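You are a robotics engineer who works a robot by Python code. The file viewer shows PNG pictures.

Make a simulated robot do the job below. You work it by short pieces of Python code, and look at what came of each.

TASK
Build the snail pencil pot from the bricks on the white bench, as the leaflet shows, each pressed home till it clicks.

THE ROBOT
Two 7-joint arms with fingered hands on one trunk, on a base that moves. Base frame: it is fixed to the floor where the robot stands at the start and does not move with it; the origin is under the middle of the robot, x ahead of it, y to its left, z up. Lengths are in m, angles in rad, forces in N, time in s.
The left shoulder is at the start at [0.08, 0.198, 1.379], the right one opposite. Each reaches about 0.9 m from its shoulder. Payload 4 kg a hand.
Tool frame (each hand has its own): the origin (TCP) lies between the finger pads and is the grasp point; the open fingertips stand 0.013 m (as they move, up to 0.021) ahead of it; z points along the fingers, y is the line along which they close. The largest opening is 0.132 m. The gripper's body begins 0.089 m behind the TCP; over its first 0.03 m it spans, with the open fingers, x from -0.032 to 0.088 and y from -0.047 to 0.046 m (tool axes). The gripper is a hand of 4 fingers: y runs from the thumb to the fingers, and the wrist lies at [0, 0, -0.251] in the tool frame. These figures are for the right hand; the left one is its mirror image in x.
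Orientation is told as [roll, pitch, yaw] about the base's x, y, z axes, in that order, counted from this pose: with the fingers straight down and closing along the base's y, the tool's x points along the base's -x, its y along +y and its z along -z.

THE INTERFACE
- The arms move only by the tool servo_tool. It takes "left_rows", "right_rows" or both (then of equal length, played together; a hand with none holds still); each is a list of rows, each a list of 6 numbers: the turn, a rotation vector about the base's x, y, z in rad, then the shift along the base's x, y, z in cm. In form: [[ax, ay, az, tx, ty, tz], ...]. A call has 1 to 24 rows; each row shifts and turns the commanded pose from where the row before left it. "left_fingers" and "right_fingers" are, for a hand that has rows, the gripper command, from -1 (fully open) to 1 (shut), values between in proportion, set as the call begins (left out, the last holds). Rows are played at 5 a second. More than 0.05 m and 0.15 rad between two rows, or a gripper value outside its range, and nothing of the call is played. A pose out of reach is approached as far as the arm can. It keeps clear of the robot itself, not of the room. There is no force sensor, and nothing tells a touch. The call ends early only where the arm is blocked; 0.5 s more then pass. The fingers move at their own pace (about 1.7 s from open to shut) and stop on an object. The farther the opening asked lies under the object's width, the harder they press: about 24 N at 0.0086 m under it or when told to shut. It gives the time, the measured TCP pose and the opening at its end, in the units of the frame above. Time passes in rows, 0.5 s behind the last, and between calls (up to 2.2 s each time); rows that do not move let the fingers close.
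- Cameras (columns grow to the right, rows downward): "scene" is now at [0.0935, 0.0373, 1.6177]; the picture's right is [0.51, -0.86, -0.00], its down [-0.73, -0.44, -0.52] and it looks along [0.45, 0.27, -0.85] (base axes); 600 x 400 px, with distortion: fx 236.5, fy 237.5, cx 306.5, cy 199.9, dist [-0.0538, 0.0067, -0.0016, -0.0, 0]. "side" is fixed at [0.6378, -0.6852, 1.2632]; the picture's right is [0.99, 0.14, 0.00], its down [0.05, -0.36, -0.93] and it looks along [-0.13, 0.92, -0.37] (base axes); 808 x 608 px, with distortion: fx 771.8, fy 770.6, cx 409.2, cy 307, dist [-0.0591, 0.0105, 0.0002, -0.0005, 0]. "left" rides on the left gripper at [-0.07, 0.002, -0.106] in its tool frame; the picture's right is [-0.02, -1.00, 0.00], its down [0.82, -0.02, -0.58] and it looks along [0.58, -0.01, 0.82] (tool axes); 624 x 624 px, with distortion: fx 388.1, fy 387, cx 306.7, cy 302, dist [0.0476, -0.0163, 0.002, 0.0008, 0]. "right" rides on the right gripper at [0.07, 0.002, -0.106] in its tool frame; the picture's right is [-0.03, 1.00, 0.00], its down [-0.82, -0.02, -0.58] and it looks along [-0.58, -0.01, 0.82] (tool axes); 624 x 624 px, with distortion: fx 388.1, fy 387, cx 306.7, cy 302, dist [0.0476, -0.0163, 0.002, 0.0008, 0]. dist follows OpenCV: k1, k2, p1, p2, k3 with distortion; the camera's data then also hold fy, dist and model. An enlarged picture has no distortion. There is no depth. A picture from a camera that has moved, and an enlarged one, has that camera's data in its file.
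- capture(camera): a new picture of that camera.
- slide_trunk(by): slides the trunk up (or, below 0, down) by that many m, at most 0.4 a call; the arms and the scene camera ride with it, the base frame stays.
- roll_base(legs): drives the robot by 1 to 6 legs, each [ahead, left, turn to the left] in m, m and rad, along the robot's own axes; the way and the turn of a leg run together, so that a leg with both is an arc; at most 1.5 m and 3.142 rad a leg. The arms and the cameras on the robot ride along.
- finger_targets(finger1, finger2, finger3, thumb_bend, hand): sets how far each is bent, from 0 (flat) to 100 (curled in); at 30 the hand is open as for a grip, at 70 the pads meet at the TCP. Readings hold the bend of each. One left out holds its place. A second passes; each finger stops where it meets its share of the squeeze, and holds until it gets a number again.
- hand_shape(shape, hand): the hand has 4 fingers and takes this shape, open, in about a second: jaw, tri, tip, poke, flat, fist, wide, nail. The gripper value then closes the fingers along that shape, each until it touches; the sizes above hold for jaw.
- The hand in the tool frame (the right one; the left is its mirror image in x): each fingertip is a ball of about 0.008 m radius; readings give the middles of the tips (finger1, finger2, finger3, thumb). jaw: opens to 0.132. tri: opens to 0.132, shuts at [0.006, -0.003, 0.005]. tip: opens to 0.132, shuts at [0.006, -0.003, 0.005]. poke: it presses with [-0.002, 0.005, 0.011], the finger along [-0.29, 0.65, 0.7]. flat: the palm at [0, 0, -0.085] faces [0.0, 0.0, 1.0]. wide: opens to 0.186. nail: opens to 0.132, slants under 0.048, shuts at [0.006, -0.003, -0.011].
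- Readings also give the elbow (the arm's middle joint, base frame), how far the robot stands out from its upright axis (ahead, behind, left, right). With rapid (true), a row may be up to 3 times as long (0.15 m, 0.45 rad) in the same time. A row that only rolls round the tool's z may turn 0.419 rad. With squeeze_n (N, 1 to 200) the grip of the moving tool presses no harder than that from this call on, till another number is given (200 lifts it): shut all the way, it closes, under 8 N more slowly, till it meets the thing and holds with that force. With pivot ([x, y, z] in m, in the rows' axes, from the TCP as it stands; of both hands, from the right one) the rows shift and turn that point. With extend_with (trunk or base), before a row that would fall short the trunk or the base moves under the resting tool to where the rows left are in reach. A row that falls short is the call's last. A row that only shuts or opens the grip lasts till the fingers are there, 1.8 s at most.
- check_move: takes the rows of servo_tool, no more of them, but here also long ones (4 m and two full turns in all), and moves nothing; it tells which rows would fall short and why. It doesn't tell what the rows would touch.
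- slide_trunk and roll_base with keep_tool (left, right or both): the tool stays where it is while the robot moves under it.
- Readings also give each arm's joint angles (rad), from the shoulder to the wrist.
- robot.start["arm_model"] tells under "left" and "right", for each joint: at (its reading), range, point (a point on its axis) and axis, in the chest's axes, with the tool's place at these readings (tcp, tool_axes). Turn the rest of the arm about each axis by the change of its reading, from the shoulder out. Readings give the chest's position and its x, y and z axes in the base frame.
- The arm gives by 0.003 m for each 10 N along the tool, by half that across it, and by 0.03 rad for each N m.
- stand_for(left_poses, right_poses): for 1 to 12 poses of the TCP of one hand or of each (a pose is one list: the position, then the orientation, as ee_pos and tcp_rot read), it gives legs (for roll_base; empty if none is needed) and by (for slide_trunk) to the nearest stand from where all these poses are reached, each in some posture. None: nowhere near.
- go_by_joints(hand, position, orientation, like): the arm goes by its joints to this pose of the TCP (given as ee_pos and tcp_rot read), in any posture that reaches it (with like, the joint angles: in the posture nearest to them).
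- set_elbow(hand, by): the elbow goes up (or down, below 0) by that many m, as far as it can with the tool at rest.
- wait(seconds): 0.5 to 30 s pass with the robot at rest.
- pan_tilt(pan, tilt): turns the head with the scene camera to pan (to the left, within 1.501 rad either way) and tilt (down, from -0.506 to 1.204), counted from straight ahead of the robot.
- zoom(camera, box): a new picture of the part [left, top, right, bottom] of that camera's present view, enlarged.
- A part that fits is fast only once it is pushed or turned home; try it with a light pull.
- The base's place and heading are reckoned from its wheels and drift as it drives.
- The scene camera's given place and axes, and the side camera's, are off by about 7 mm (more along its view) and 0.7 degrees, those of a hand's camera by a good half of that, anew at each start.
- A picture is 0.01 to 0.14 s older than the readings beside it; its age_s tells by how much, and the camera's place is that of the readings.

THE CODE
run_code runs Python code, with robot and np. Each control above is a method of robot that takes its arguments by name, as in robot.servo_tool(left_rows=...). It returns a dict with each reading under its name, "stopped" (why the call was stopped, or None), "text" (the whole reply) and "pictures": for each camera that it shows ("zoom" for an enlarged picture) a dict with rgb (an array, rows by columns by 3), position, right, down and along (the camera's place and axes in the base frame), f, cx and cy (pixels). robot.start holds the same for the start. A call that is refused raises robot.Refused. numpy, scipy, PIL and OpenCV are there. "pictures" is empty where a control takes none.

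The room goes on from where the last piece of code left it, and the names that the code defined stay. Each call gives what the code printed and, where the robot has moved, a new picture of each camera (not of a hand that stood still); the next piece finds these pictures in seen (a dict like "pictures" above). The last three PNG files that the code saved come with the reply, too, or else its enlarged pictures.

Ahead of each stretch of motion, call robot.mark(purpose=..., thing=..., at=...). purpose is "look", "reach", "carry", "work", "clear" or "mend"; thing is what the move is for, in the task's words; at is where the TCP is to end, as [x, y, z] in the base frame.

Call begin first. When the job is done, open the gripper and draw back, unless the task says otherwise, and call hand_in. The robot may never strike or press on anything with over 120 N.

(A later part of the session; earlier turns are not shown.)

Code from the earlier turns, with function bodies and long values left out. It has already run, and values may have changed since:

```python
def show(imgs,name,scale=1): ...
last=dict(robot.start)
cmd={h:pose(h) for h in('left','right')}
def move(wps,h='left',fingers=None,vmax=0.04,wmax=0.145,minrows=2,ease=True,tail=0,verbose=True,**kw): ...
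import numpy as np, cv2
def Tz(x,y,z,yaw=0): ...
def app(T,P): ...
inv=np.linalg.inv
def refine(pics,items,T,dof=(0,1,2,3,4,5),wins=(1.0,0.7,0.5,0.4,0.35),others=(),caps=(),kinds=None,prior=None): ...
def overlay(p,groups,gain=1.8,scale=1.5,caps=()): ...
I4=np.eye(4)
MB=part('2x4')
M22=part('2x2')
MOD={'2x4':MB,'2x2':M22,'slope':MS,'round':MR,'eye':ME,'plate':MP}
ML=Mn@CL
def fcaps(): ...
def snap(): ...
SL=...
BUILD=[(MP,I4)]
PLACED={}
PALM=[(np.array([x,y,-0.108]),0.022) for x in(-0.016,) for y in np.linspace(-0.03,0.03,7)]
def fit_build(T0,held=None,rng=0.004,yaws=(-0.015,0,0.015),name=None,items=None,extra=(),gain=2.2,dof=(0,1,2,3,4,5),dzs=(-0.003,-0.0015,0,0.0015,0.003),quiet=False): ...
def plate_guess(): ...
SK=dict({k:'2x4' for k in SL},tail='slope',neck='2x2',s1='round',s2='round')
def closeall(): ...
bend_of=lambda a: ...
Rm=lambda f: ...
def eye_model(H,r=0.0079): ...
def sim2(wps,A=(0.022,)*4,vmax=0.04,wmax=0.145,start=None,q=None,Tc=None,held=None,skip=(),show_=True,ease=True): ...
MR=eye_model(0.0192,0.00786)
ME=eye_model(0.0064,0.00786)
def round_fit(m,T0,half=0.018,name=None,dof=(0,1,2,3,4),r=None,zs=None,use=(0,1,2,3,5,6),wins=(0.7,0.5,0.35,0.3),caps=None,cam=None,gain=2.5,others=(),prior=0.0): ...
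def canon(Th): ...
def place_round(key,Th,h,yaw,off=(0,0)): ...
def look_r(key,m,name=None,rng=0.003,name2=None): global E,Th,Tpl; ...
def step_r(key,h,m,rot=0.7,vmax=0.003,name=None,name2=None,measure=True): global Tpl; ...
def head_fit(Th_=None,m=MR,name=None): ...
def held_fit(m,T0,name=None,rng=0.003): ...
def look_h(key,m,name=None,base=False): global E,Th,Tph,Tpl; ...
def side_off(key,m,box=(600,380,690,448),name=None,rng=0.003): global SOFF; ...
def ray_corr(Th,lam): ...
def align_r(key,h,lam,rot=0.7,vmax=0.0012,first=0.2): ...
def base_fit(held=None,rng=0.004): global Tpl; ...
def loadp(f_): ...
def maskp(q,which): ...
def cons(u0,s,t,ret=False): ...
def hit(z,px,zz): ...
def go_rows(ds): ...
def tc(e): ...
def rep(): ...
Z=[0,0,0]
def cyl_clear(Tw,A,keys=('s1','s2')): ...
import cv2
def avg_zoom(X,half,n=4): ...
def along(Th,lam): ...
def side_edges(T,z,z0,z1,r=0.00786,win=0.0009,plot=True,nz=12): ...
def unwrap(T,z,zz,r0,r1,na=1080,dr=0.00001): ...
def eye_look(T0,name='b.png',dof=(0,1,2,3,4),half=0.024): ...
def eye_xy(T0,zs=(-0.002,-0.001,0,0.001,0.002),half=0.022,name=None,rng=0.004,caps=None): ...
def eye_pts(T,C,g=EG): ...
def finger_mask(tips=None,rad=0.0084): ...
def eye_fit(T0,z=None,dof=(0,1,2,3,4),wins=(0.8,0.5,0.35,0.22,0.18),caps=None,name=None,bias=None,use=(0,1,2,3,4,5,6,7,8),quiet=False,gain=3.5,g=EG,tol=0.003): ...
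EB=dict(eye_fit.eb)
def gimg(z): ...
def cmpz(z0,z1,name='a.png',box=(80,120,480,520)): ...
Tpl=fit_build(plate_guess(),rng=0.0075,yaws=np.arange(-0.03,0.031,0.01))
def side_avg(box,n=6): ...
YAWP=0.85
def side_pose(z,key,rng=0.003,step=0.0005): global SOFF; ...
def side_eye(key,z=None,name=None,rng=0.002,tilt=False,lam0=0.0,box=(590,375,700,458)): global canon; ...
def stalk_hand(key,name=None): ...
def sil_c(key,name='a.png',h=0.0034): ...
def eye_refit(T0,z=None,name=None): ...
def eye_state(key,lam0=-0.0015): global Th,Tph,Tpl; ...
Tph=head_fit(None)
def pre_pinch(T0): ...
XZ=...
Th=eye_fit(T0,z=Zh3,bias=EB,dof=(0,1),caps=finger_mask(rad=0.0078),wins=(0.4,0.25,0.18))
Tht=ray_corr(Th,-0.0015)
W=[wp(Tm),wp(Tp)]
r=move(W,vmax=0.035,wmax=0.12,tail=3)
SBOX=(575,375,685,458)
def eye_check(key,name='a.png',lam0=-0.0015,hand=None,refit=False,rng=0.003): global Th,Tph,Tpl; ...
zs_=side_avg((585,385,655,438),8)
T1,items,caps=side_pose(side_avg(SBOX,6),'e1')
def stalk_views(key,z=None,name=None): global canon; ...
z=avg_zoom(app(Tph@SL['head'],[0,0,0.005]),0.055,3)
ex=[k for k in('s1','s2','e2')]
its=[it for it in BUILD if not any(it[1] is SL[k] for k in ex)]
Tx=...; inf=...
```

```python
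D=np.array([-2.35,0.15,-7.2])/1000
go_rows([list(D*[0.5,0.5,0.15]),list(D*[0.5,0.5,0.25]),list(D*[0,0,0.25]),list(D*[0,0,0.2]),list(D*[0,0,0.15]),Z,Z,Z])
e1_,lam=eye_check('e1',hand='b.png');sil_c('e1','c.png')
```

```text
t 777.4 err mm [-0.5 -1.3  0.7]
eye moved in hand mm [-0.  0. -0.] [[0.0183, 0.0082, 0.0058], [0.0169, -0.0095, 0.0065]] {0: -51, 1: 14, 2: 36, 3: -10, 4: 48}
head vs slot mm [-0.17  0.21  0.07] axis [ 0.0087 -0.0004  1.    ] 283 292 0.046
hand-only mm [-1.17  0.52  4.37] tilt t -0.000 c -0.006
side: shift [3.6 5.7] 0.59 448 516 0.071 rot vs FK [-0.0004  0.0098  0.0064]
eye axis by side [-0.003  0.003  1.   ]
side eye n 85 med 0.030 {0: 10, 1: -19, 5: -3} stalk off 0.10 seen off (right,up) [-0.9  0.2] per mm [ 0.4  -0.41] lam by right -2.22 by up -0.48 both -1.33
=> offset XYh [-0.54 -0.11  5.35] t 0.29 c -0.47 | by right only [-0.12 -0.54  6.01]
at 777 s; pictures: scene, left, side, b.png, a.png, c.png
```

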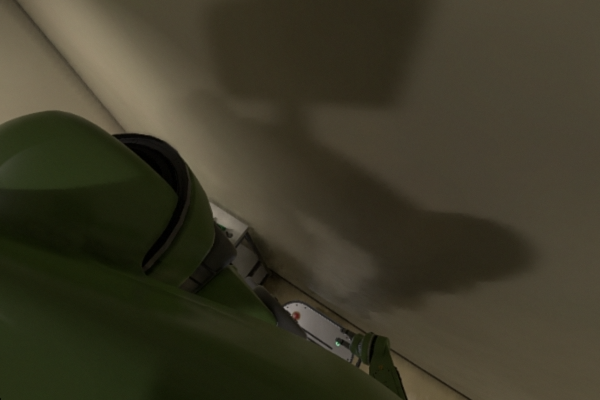

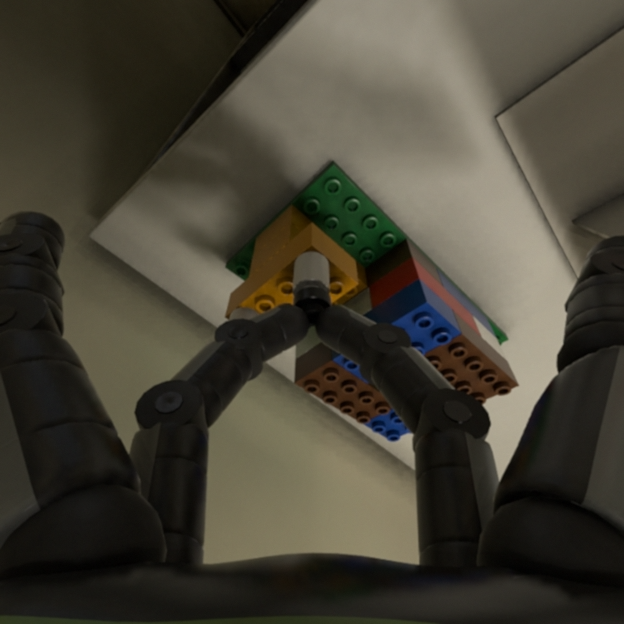

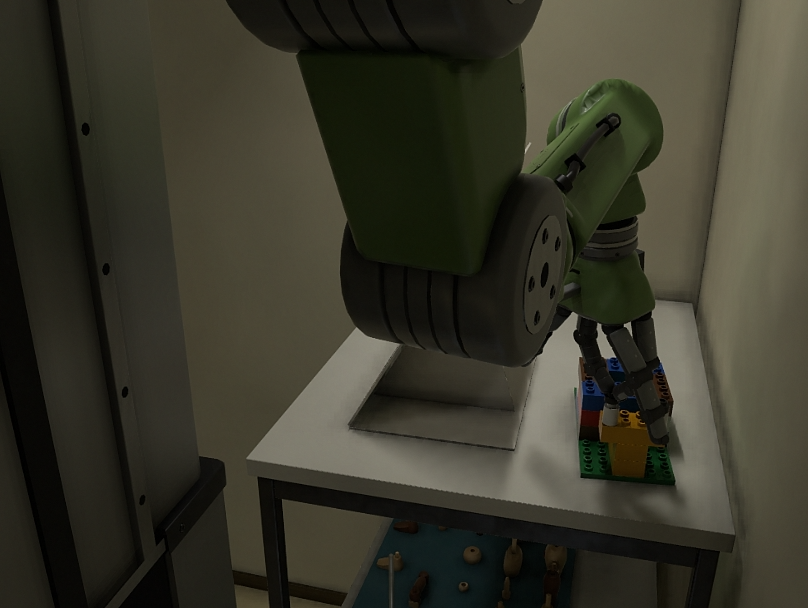

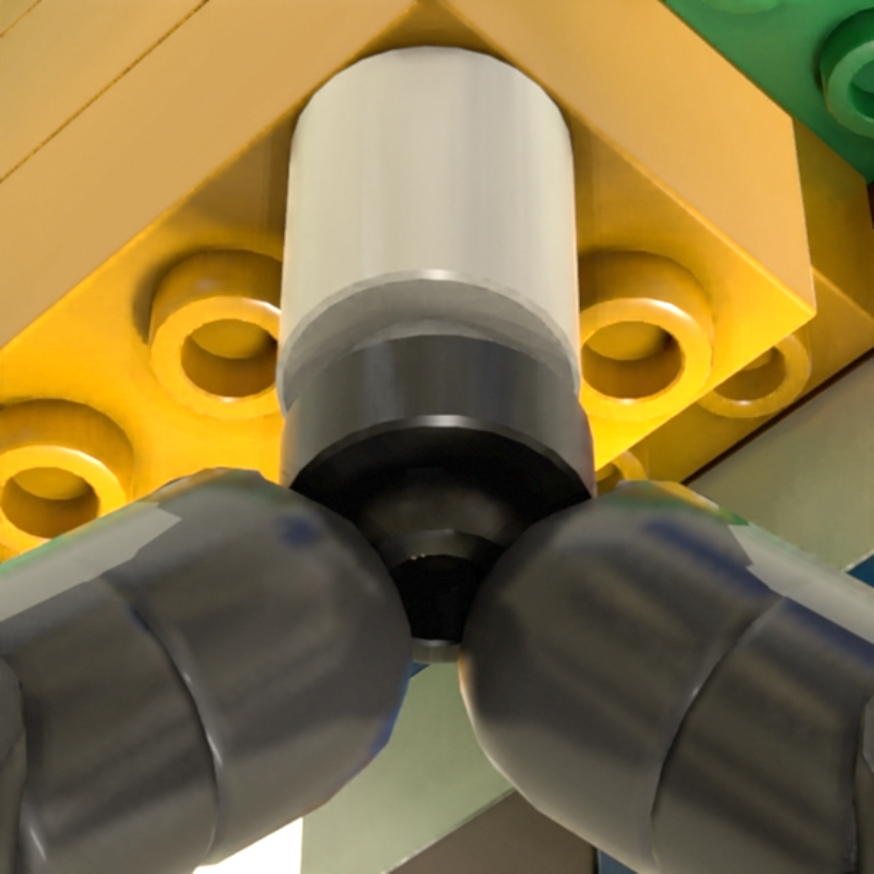

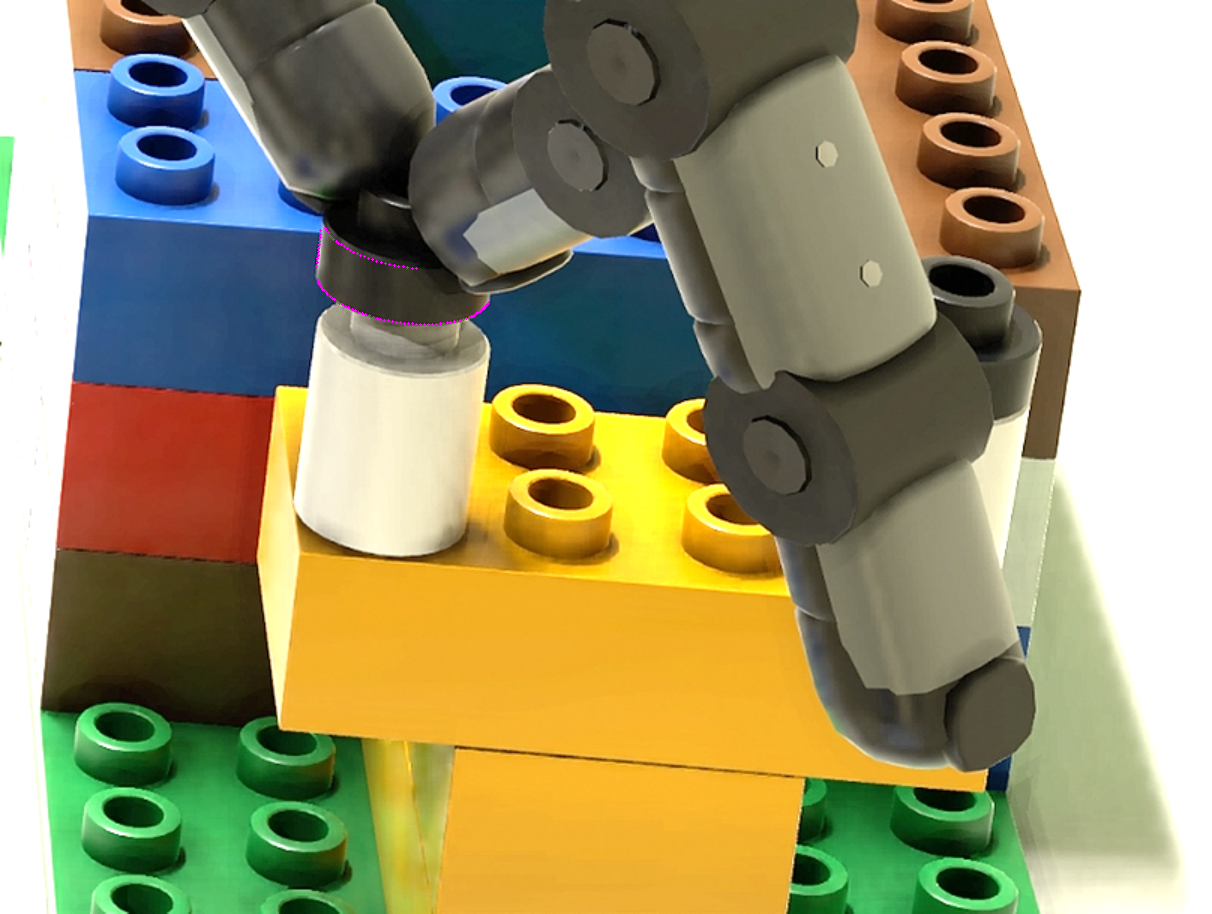

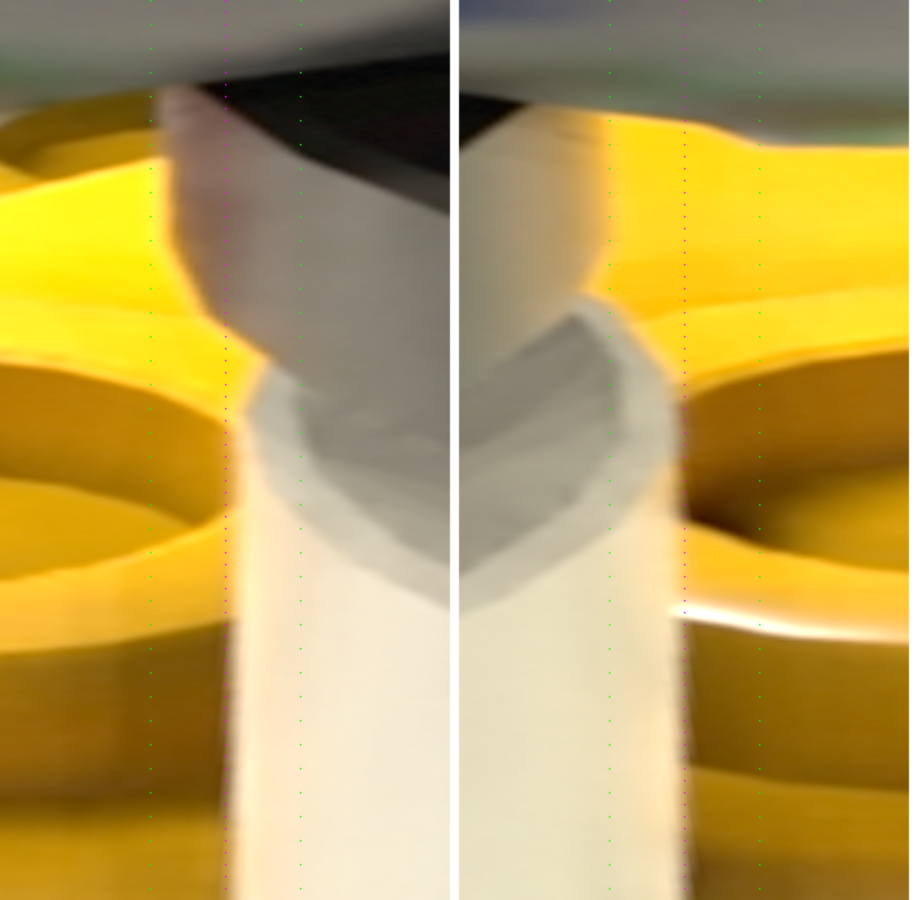

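```python
go_rows([[0,0.00022,0],[0,0.0002,-0.0001],Z,Z,Z])
e1_,lam=eye_check('e1',hand='b.png');sil_c('e1','c.png')
```

```text
t 778.5 err mm [ 1.2 -1.5  1.3]
eye moved in hand mm [-0.01 -0.01 -0.  ] [[0.0183, 0.0082, 0.0058], [0.0169, -0.0095, 0.0065]] {0: -55, 1: 15, 2: 32, 3: -4, 4: 43}
head vs slot mm [-0.16  0.19  0.12] axis [ 0.0087 -0.0007  1.    ] 285 294 0.042
hand-only mm [-1.23  1.74  4.48] tilt t 0.000 c -0.006
side: shift [2.4 5.4] 0.58 449 521 0.066 rot vs FK [0.0009 0.011  0.0069]
eye axis by side [-0.004  0.     1.   ]
side eye n 88 med 0.038 {0: 14, 1: -67, 5: -7} stalk off 0.09 seen off (right,up) [-0.96  0.22] per mm [ 0.4  -0.41] lam by right -2.40 by up -0.53 both -1.44
=> offset XYh [-0.54  1.05  5.55] t 1.14 c 0.32 | by right only [-0.09  0.59  6.26]
at 779 s; pictures: scene, side, b.png, a.png, c.png
```

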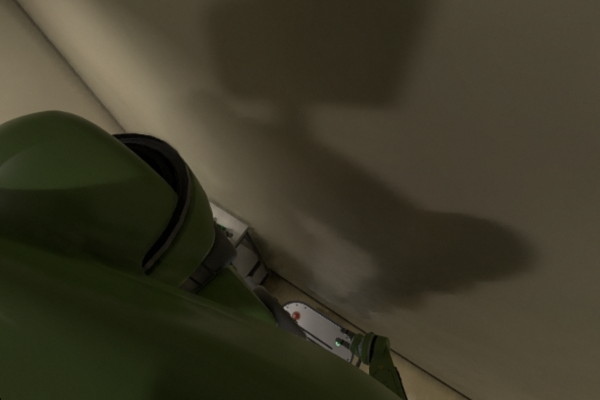

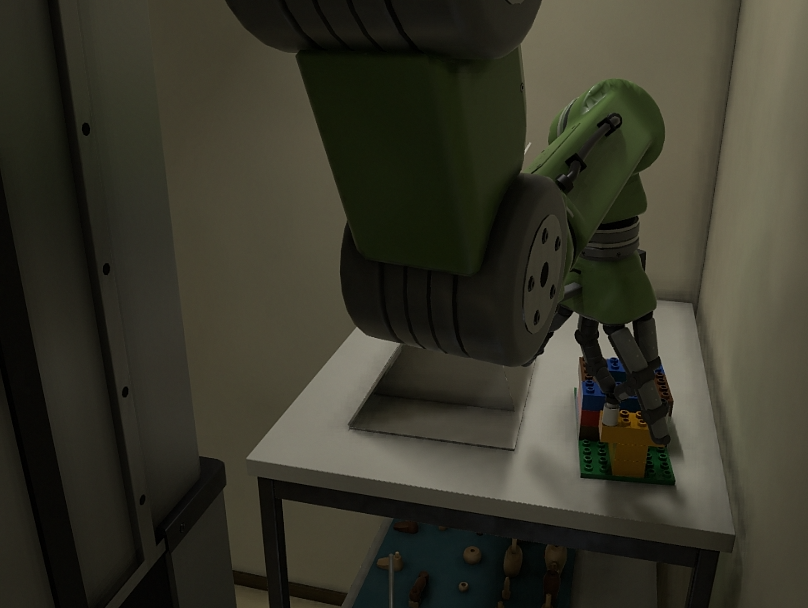

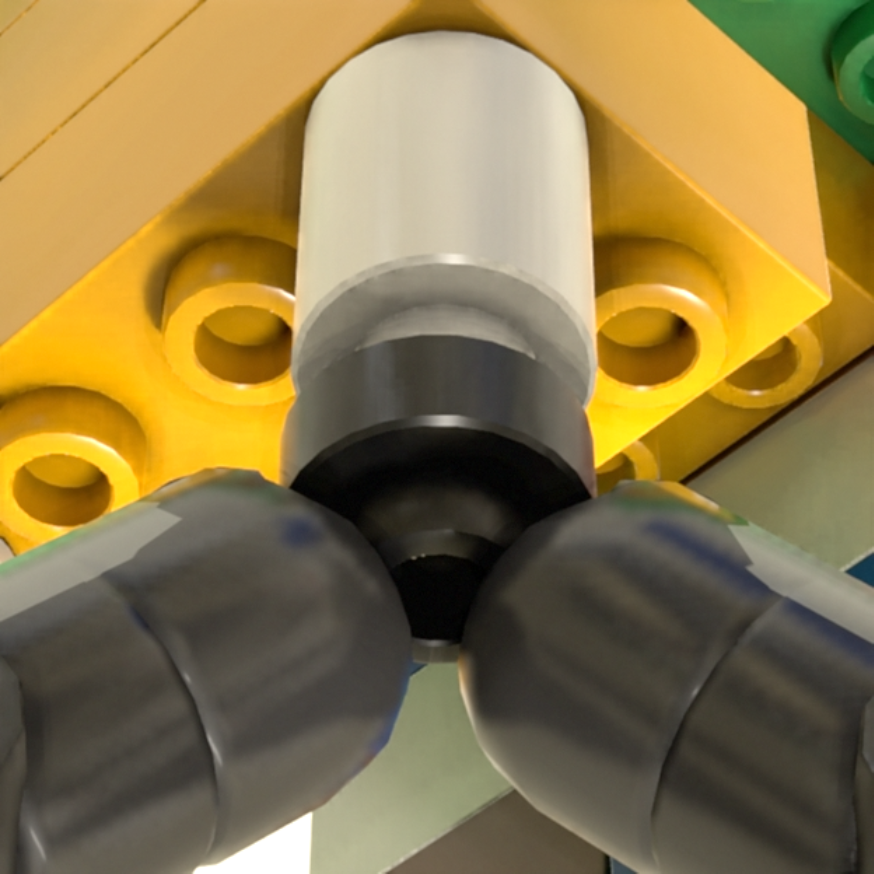

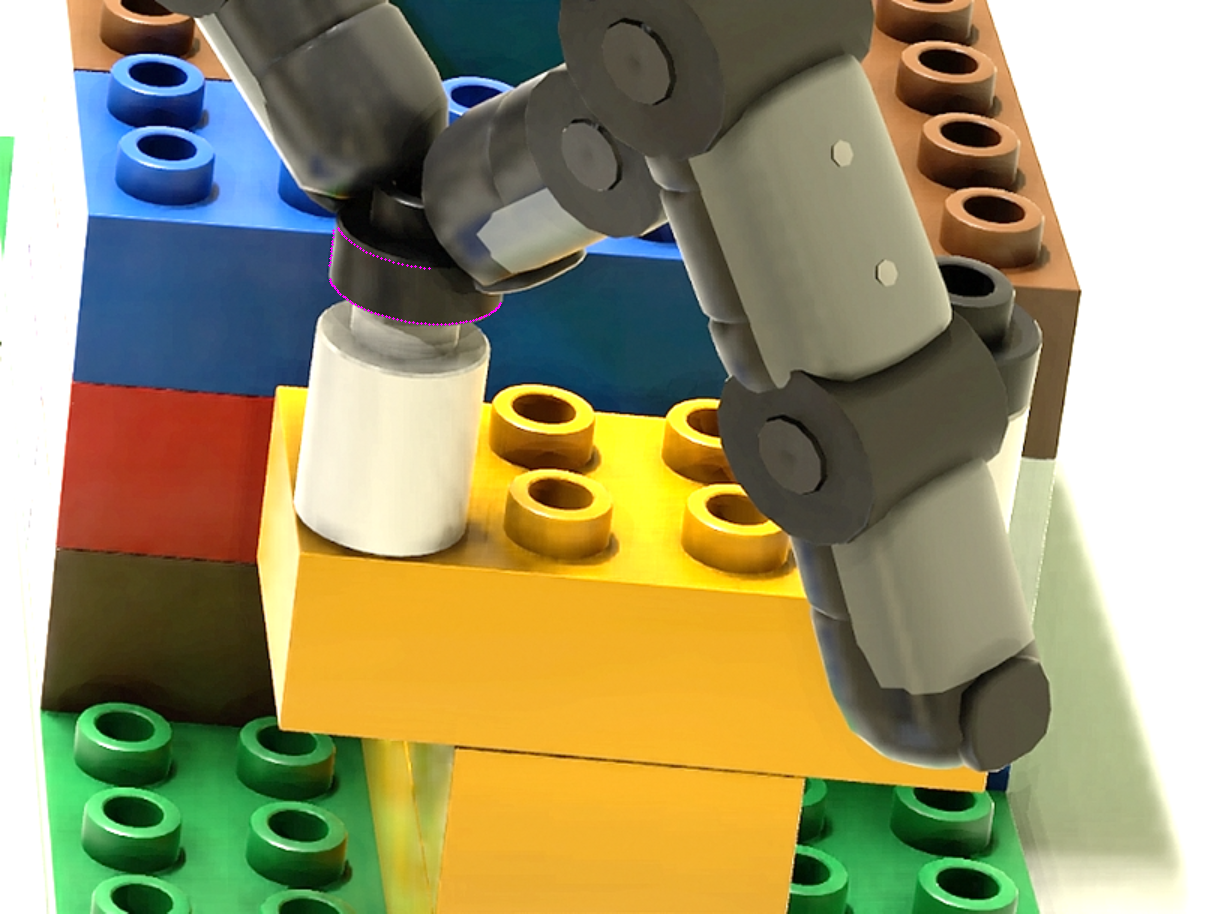

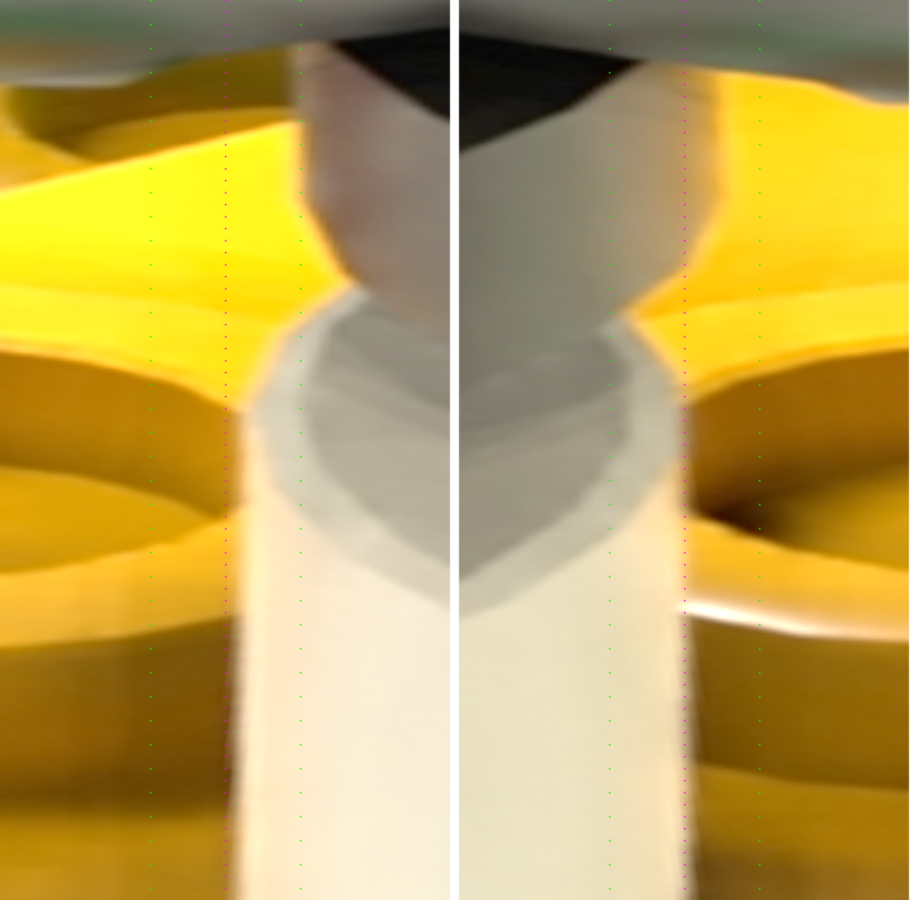

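```python
go_rows([[0,-0.0005,0],[0,-0.0004,0],Z,[0,0.00018,-0.0001],[0,0.00018,-0.0002],Z,Z,Z])
e1_,lam=eye_check('e1',hand='b.png')
```

```text
t 780.2 err mm [ 1.5 -2.2  1. ]
eye moved in hand mm [-0.  0. -0.] [[0.0183, 0.0082, 0.0058], [0.0169, -0.0095, 0.0065]] {0: -50, 1: 15, 2: 30, 3: -4, 4: 40}
head vs slot mm [-0.16  0.18  0.13] axis [0.0087 0.0004 1.    ] 283 290 0.045
hand-only mm [-0.9   0.78  4.21] tilt t -0.001 c -0.006
side: shift [1.8 6. ] 0.53 439 515 0.067 rot vs FK [-0.0007  0.0097  0.0064]
eye axis by side [-0.003  0.005  1.   ]
side eye n 89 med 0.032 {0: 11, 1: -31, 5: -4} stalk off 0.09 seen off (right,up) [-0.91  0.21] per mm [ 0.4  -0.41] lam by right -2.26 by up -0.50 both -1.36
=> offset XYh [-0.26  0.13  5.22] t 0.27 c -0.10 | by right only [ 0.17 -0.31  5.89]
at 780 s; pictures: scene, side, b.png, a.png
```

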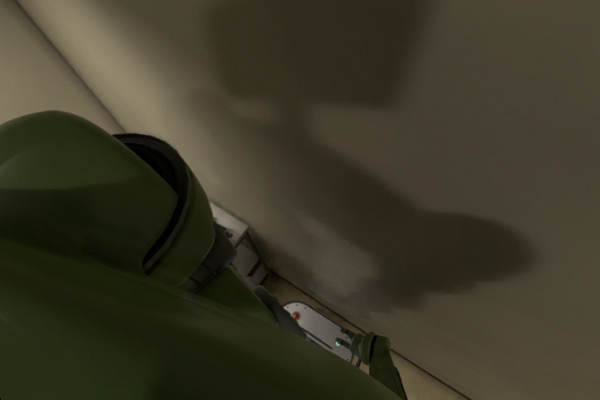

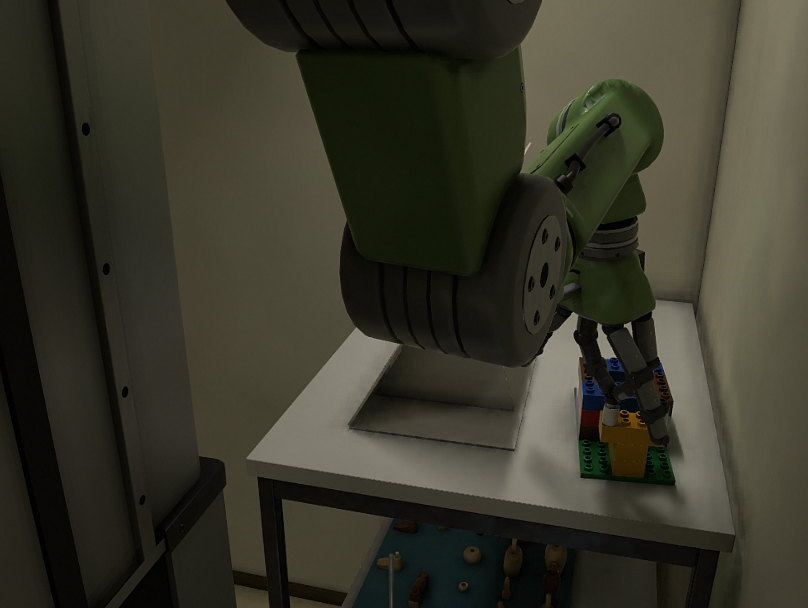

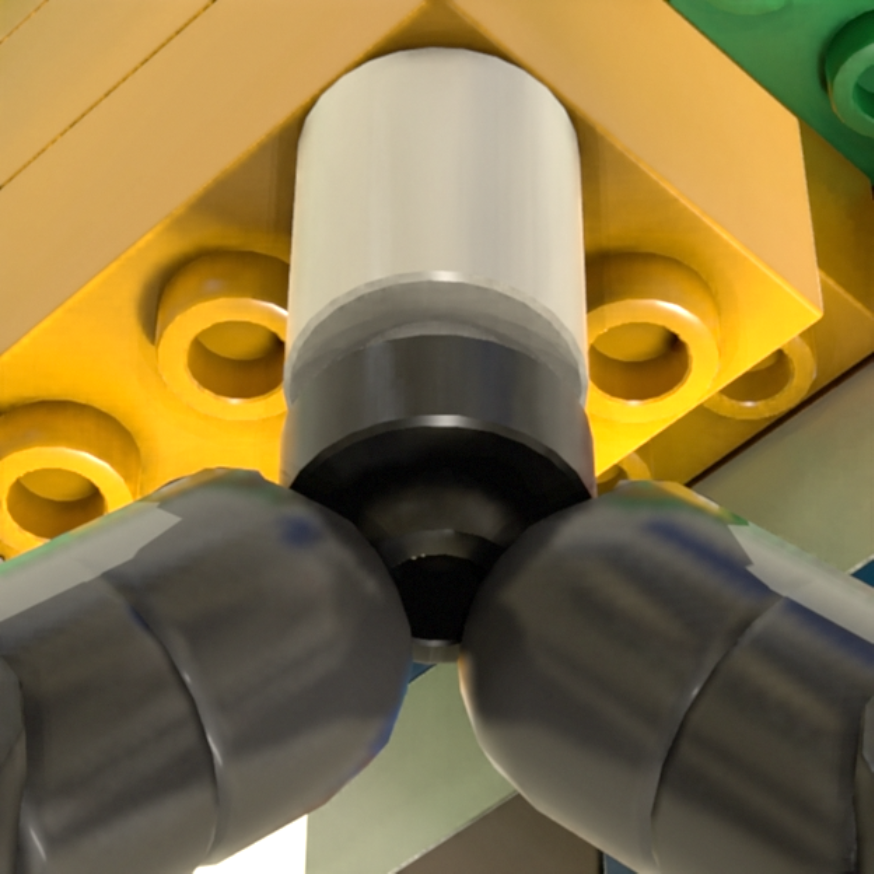

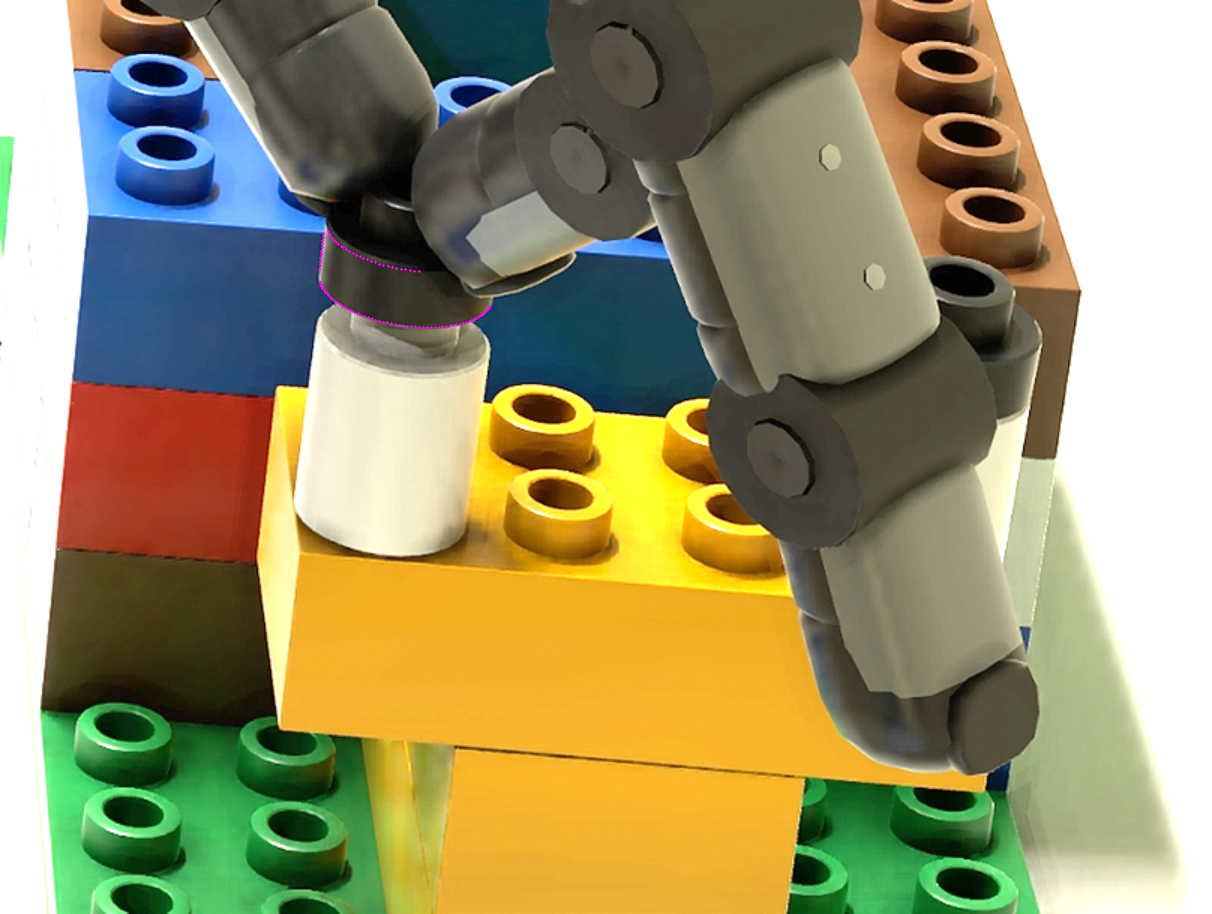

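```python
robot.mark(purpose='work',thing='second black round plate (eye)',at=[float(x) for x in cmd['left'][0]-[0,0,0.0052]])
go_rows([[-0.00005,0.00013,-0.0004],[0,0.00003,-0.0006],[0,0,-0.0007],[0,0,-0.0006],Z,Z,Z])
e1_,lam=eye_check('e1',hand='b.png',refit=True);sil_c('e1','c.png')
```

```text
t 781.7 err mm [ 1.2 -0.7  1.3]
eye mm [17.73 -0.33 22.15] axis [ 0.195 -0.009 -0.981] n 135 of 141 med 0.026 {0: -2, 1: -1, 2: 15, 3: -14, 4: -10, 7: -44, 8: -150}
head vs slot mm [-0.15  0.19  0.08] axis [0.0088 0.0005 1.    ] 279 288 0.045
hand-only mm [-1.8   1.65  1.77] tilt t 0.079 c -0.011
side: shift [2.9 5.9] 0.58 433 505 0.062 rot vs FK [-0.0023  0.0088  0.0054]
eye axis by side [-0.061  0.06   0.996]
side eye n 79 med 0.019 {0: 9, 1: -44, 5: 0} stalk off 0.03 seen off (right,up) [-1.31  0.71] per mm [ 0.41 -0.41] lam by right -3.23 by up -1.73 both -2.47
=> offset XYh [-0.63  0.46  3.6 ] t 0.77 c -0.15 | by right only [-0.27  0.1   4.16]
at 782 s; pictures: scene, side, b.png, a.png, c.png
```

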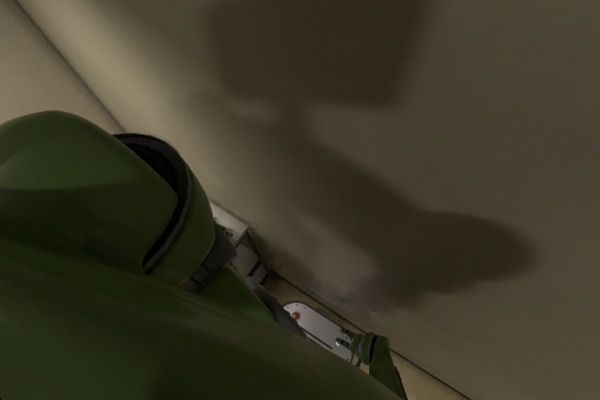

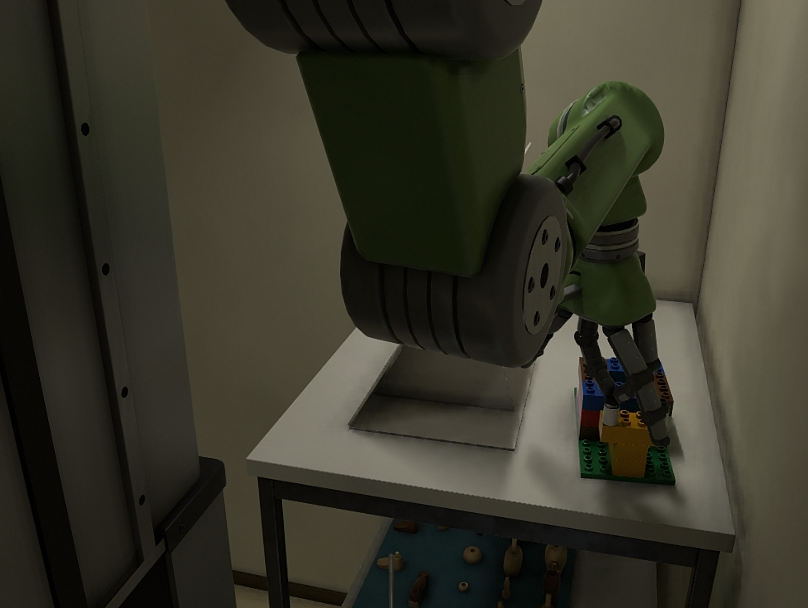

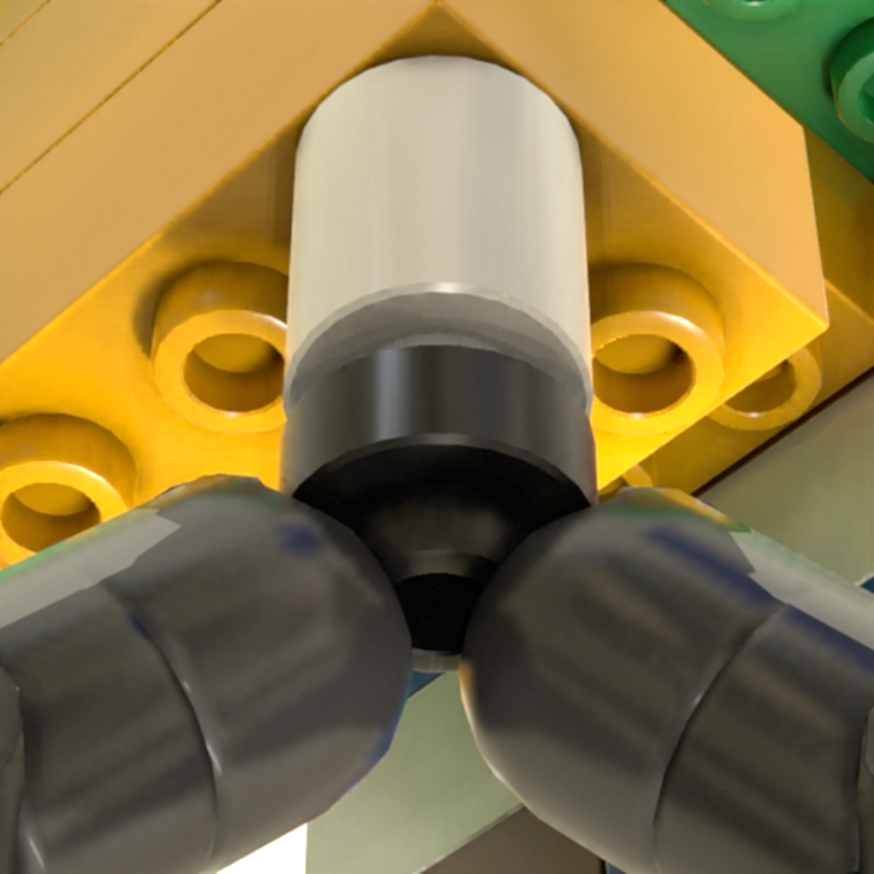

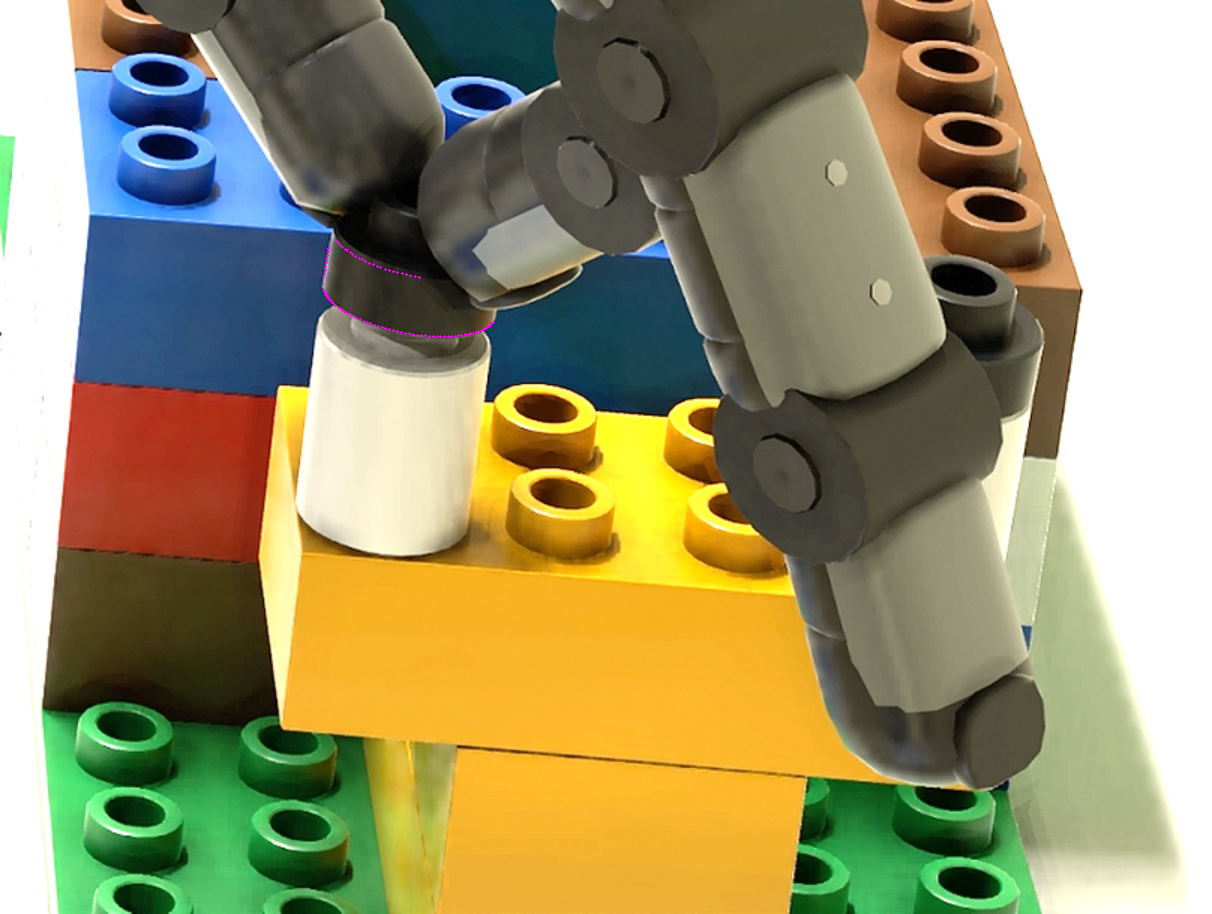

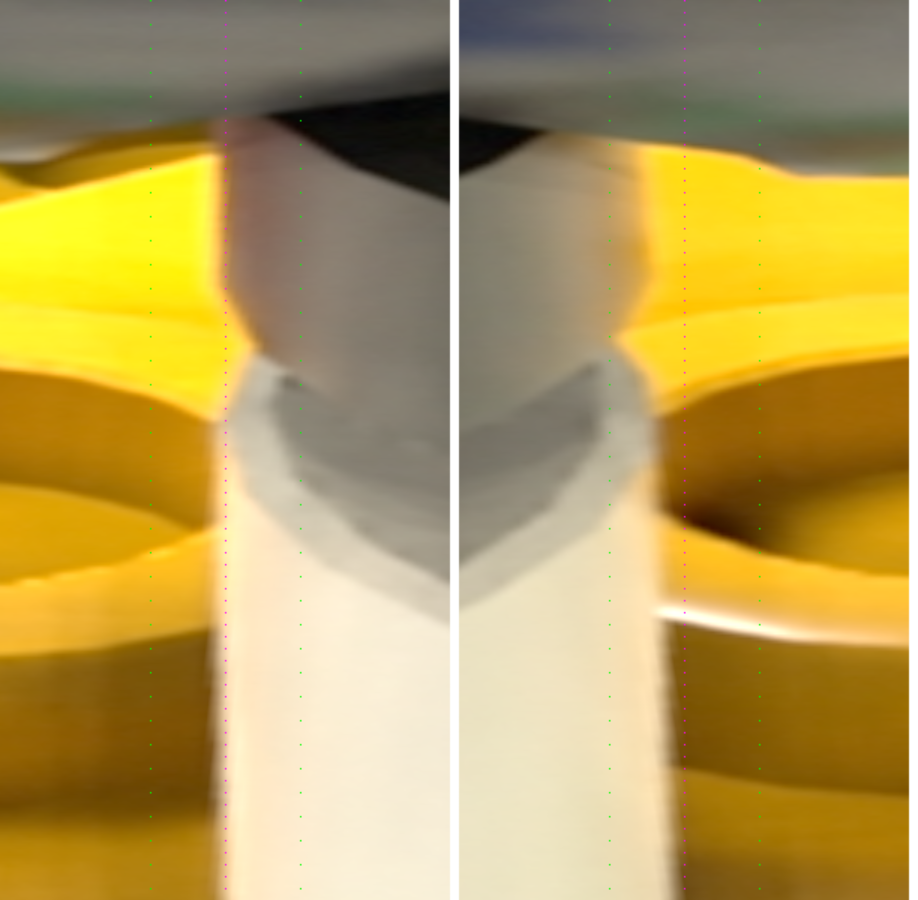

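```python
go_rows([[0.00012,-0.0001,0],[0.0001,-0.00008,-0.0002],[0,0,-0.0005],[0,0,-0.0005],Z,Z,Z])
e1_,lam=eye_check('e1',hand='b.png',refit=True,lam0=-0.002)
```

```text
t 783.2 err mm [-0.5 -0.5  3.1]
eye mm [18.23 -0.33 22.63] axis [ 0.16  -0.011 -0.987] n 138 of 144 med 0.034 {0: -24, 1: 21, 2: 33, 3: -27, 4: -27, 7: -8, 8: -139}
head vs slot mm [-0.17  0.21  0.06] axis [ 0.0092 -0.0088  0.9999] 274 282 0.045
hand-only mm [-1.74  1.59  1.1 ] tilt t 0.050 c -0.007
side: shift [3.8 4.7] 0.59 430 495 0.07 rot vs FK [-0.0013  0.0092  0.0071]
eye axis by side [-0.039  0.034  0.999]
side eye n 82 med 0.025 {0: 3, 1: -24, 5: 4} stalk off -0.10 seen off (right,up) [-1.4   0.98] per mm [ 0.41 -0.41] lam by right -3.45 by up -2.39 both -2.91
=> offset XYh [-0.36  0.21  3.27] t 0.40 c -0.12 | by right only [-0.11 -0.04  3.67]
at 783 s; pictures: scene, side, b.png, a.png
```

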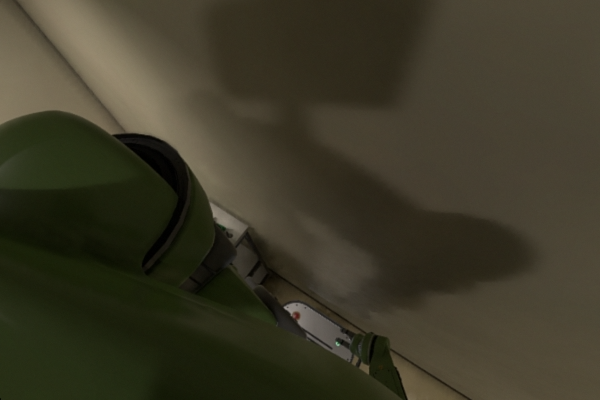

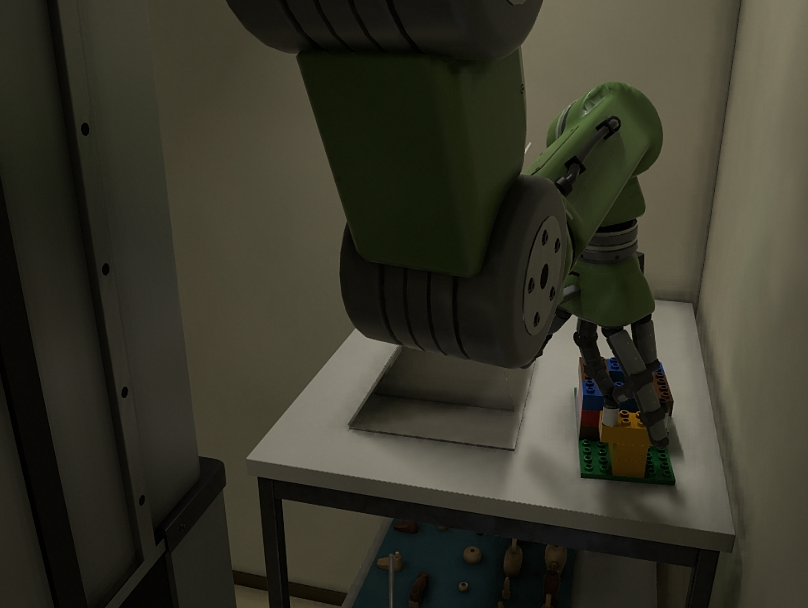

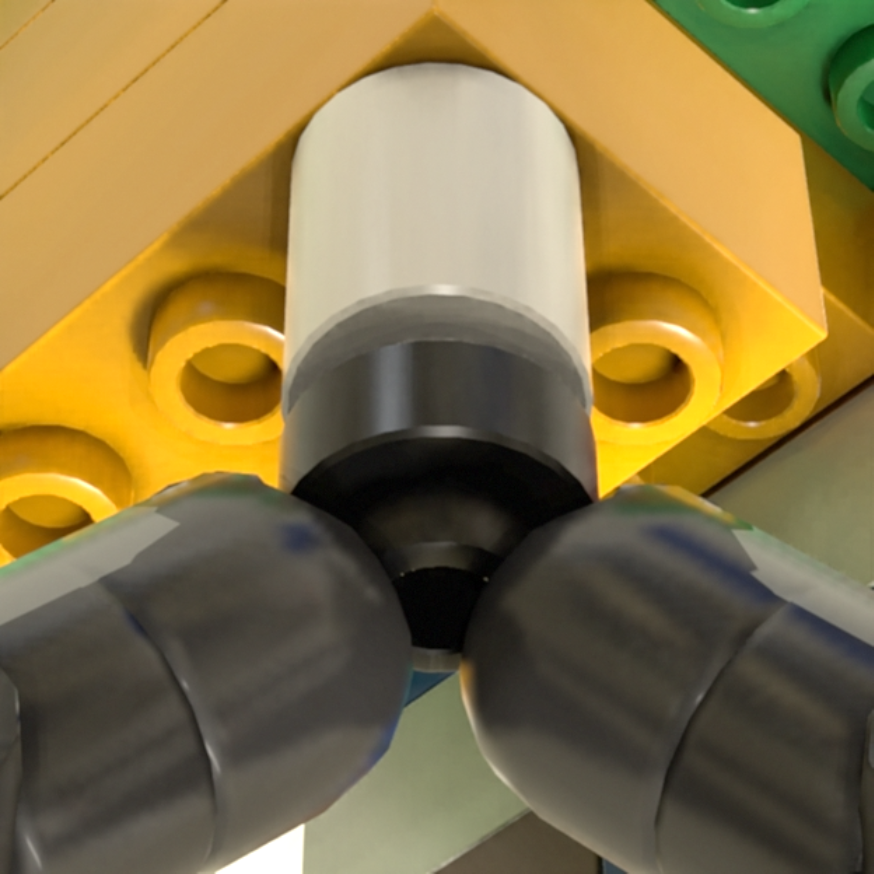

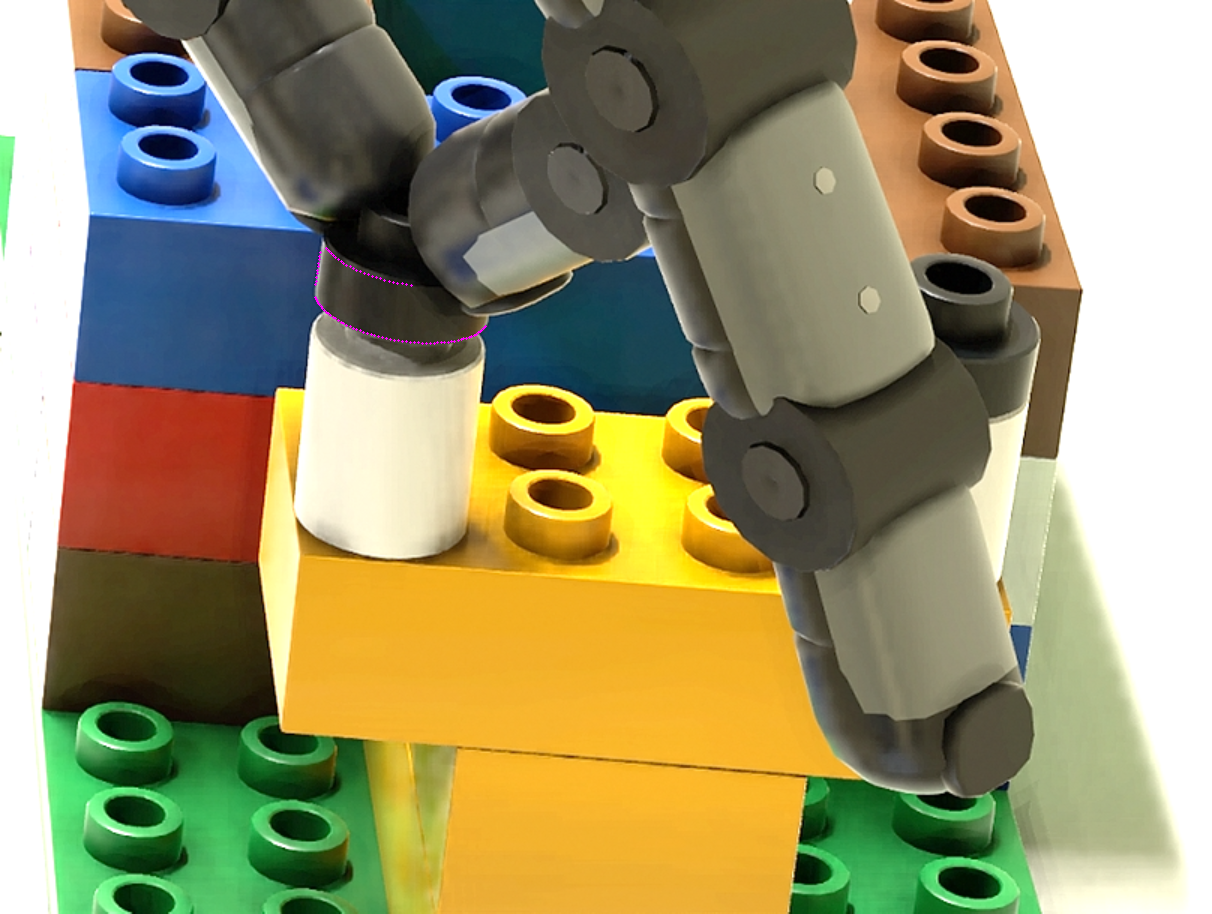

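```python
go_rows([[0.00005,0,-0.0007],[0.00005,0,-0.0007],[0,0,-0.0007],[0,0,-0.0005],Z,Z,Z])
e1_,lam=eye_check('e1',hand='b.png',refit=True,lam0=-0.002);print(last['left_fingertips'])
```

```text
t 784.9 err mm [-0.6 -0.9  2. ]
eye mm [21.82 -0.08 28.1 ] axis [ 0.116 -0.006 -0.993] n 113 of 157 med 0.016 {0: -4, 1: -27, 2: 4, 3: 2, 4: 76, 7: -5, 8: -6}
head vs slot mm [-0.14  0.19  0.13] axis [ 0.009  -0.0082  0.9999] 249 260 0.047
hand-only mm [-4.32  4.49 -6.7 ] tilt t 0.002 c -0.002
side: shift [3.6 5.6] 0.58 419 525 0.08 rot vs FK [-0.0063  0.0129  0.0046]
eye axis by side [-0.01  -0.045  0.999]
side eye n 57 med 0.060 {0: 56, 1: -33, 5: -53, 6: -150} stalk off -0.06 seen off (right,up) [-0.88  1.55] per mm [ 0.4  -0.41] lam by right -2.18 by up -3.81 both -3.01
=> offset XYh [-2.91  3.06 -4.47] t 4.22 c -0.05 | by right only [-3.3   3.45 -5.08]
[[-0.0173, 0.0866, -0.0012], [0.0183, 0.0082, 0.0058], [0.0169, -0.0095, 0.0065], [-0.0178, -0.0926, -0.0033]]
at 785 s; pictures: scene, side, b.png, a.png
```

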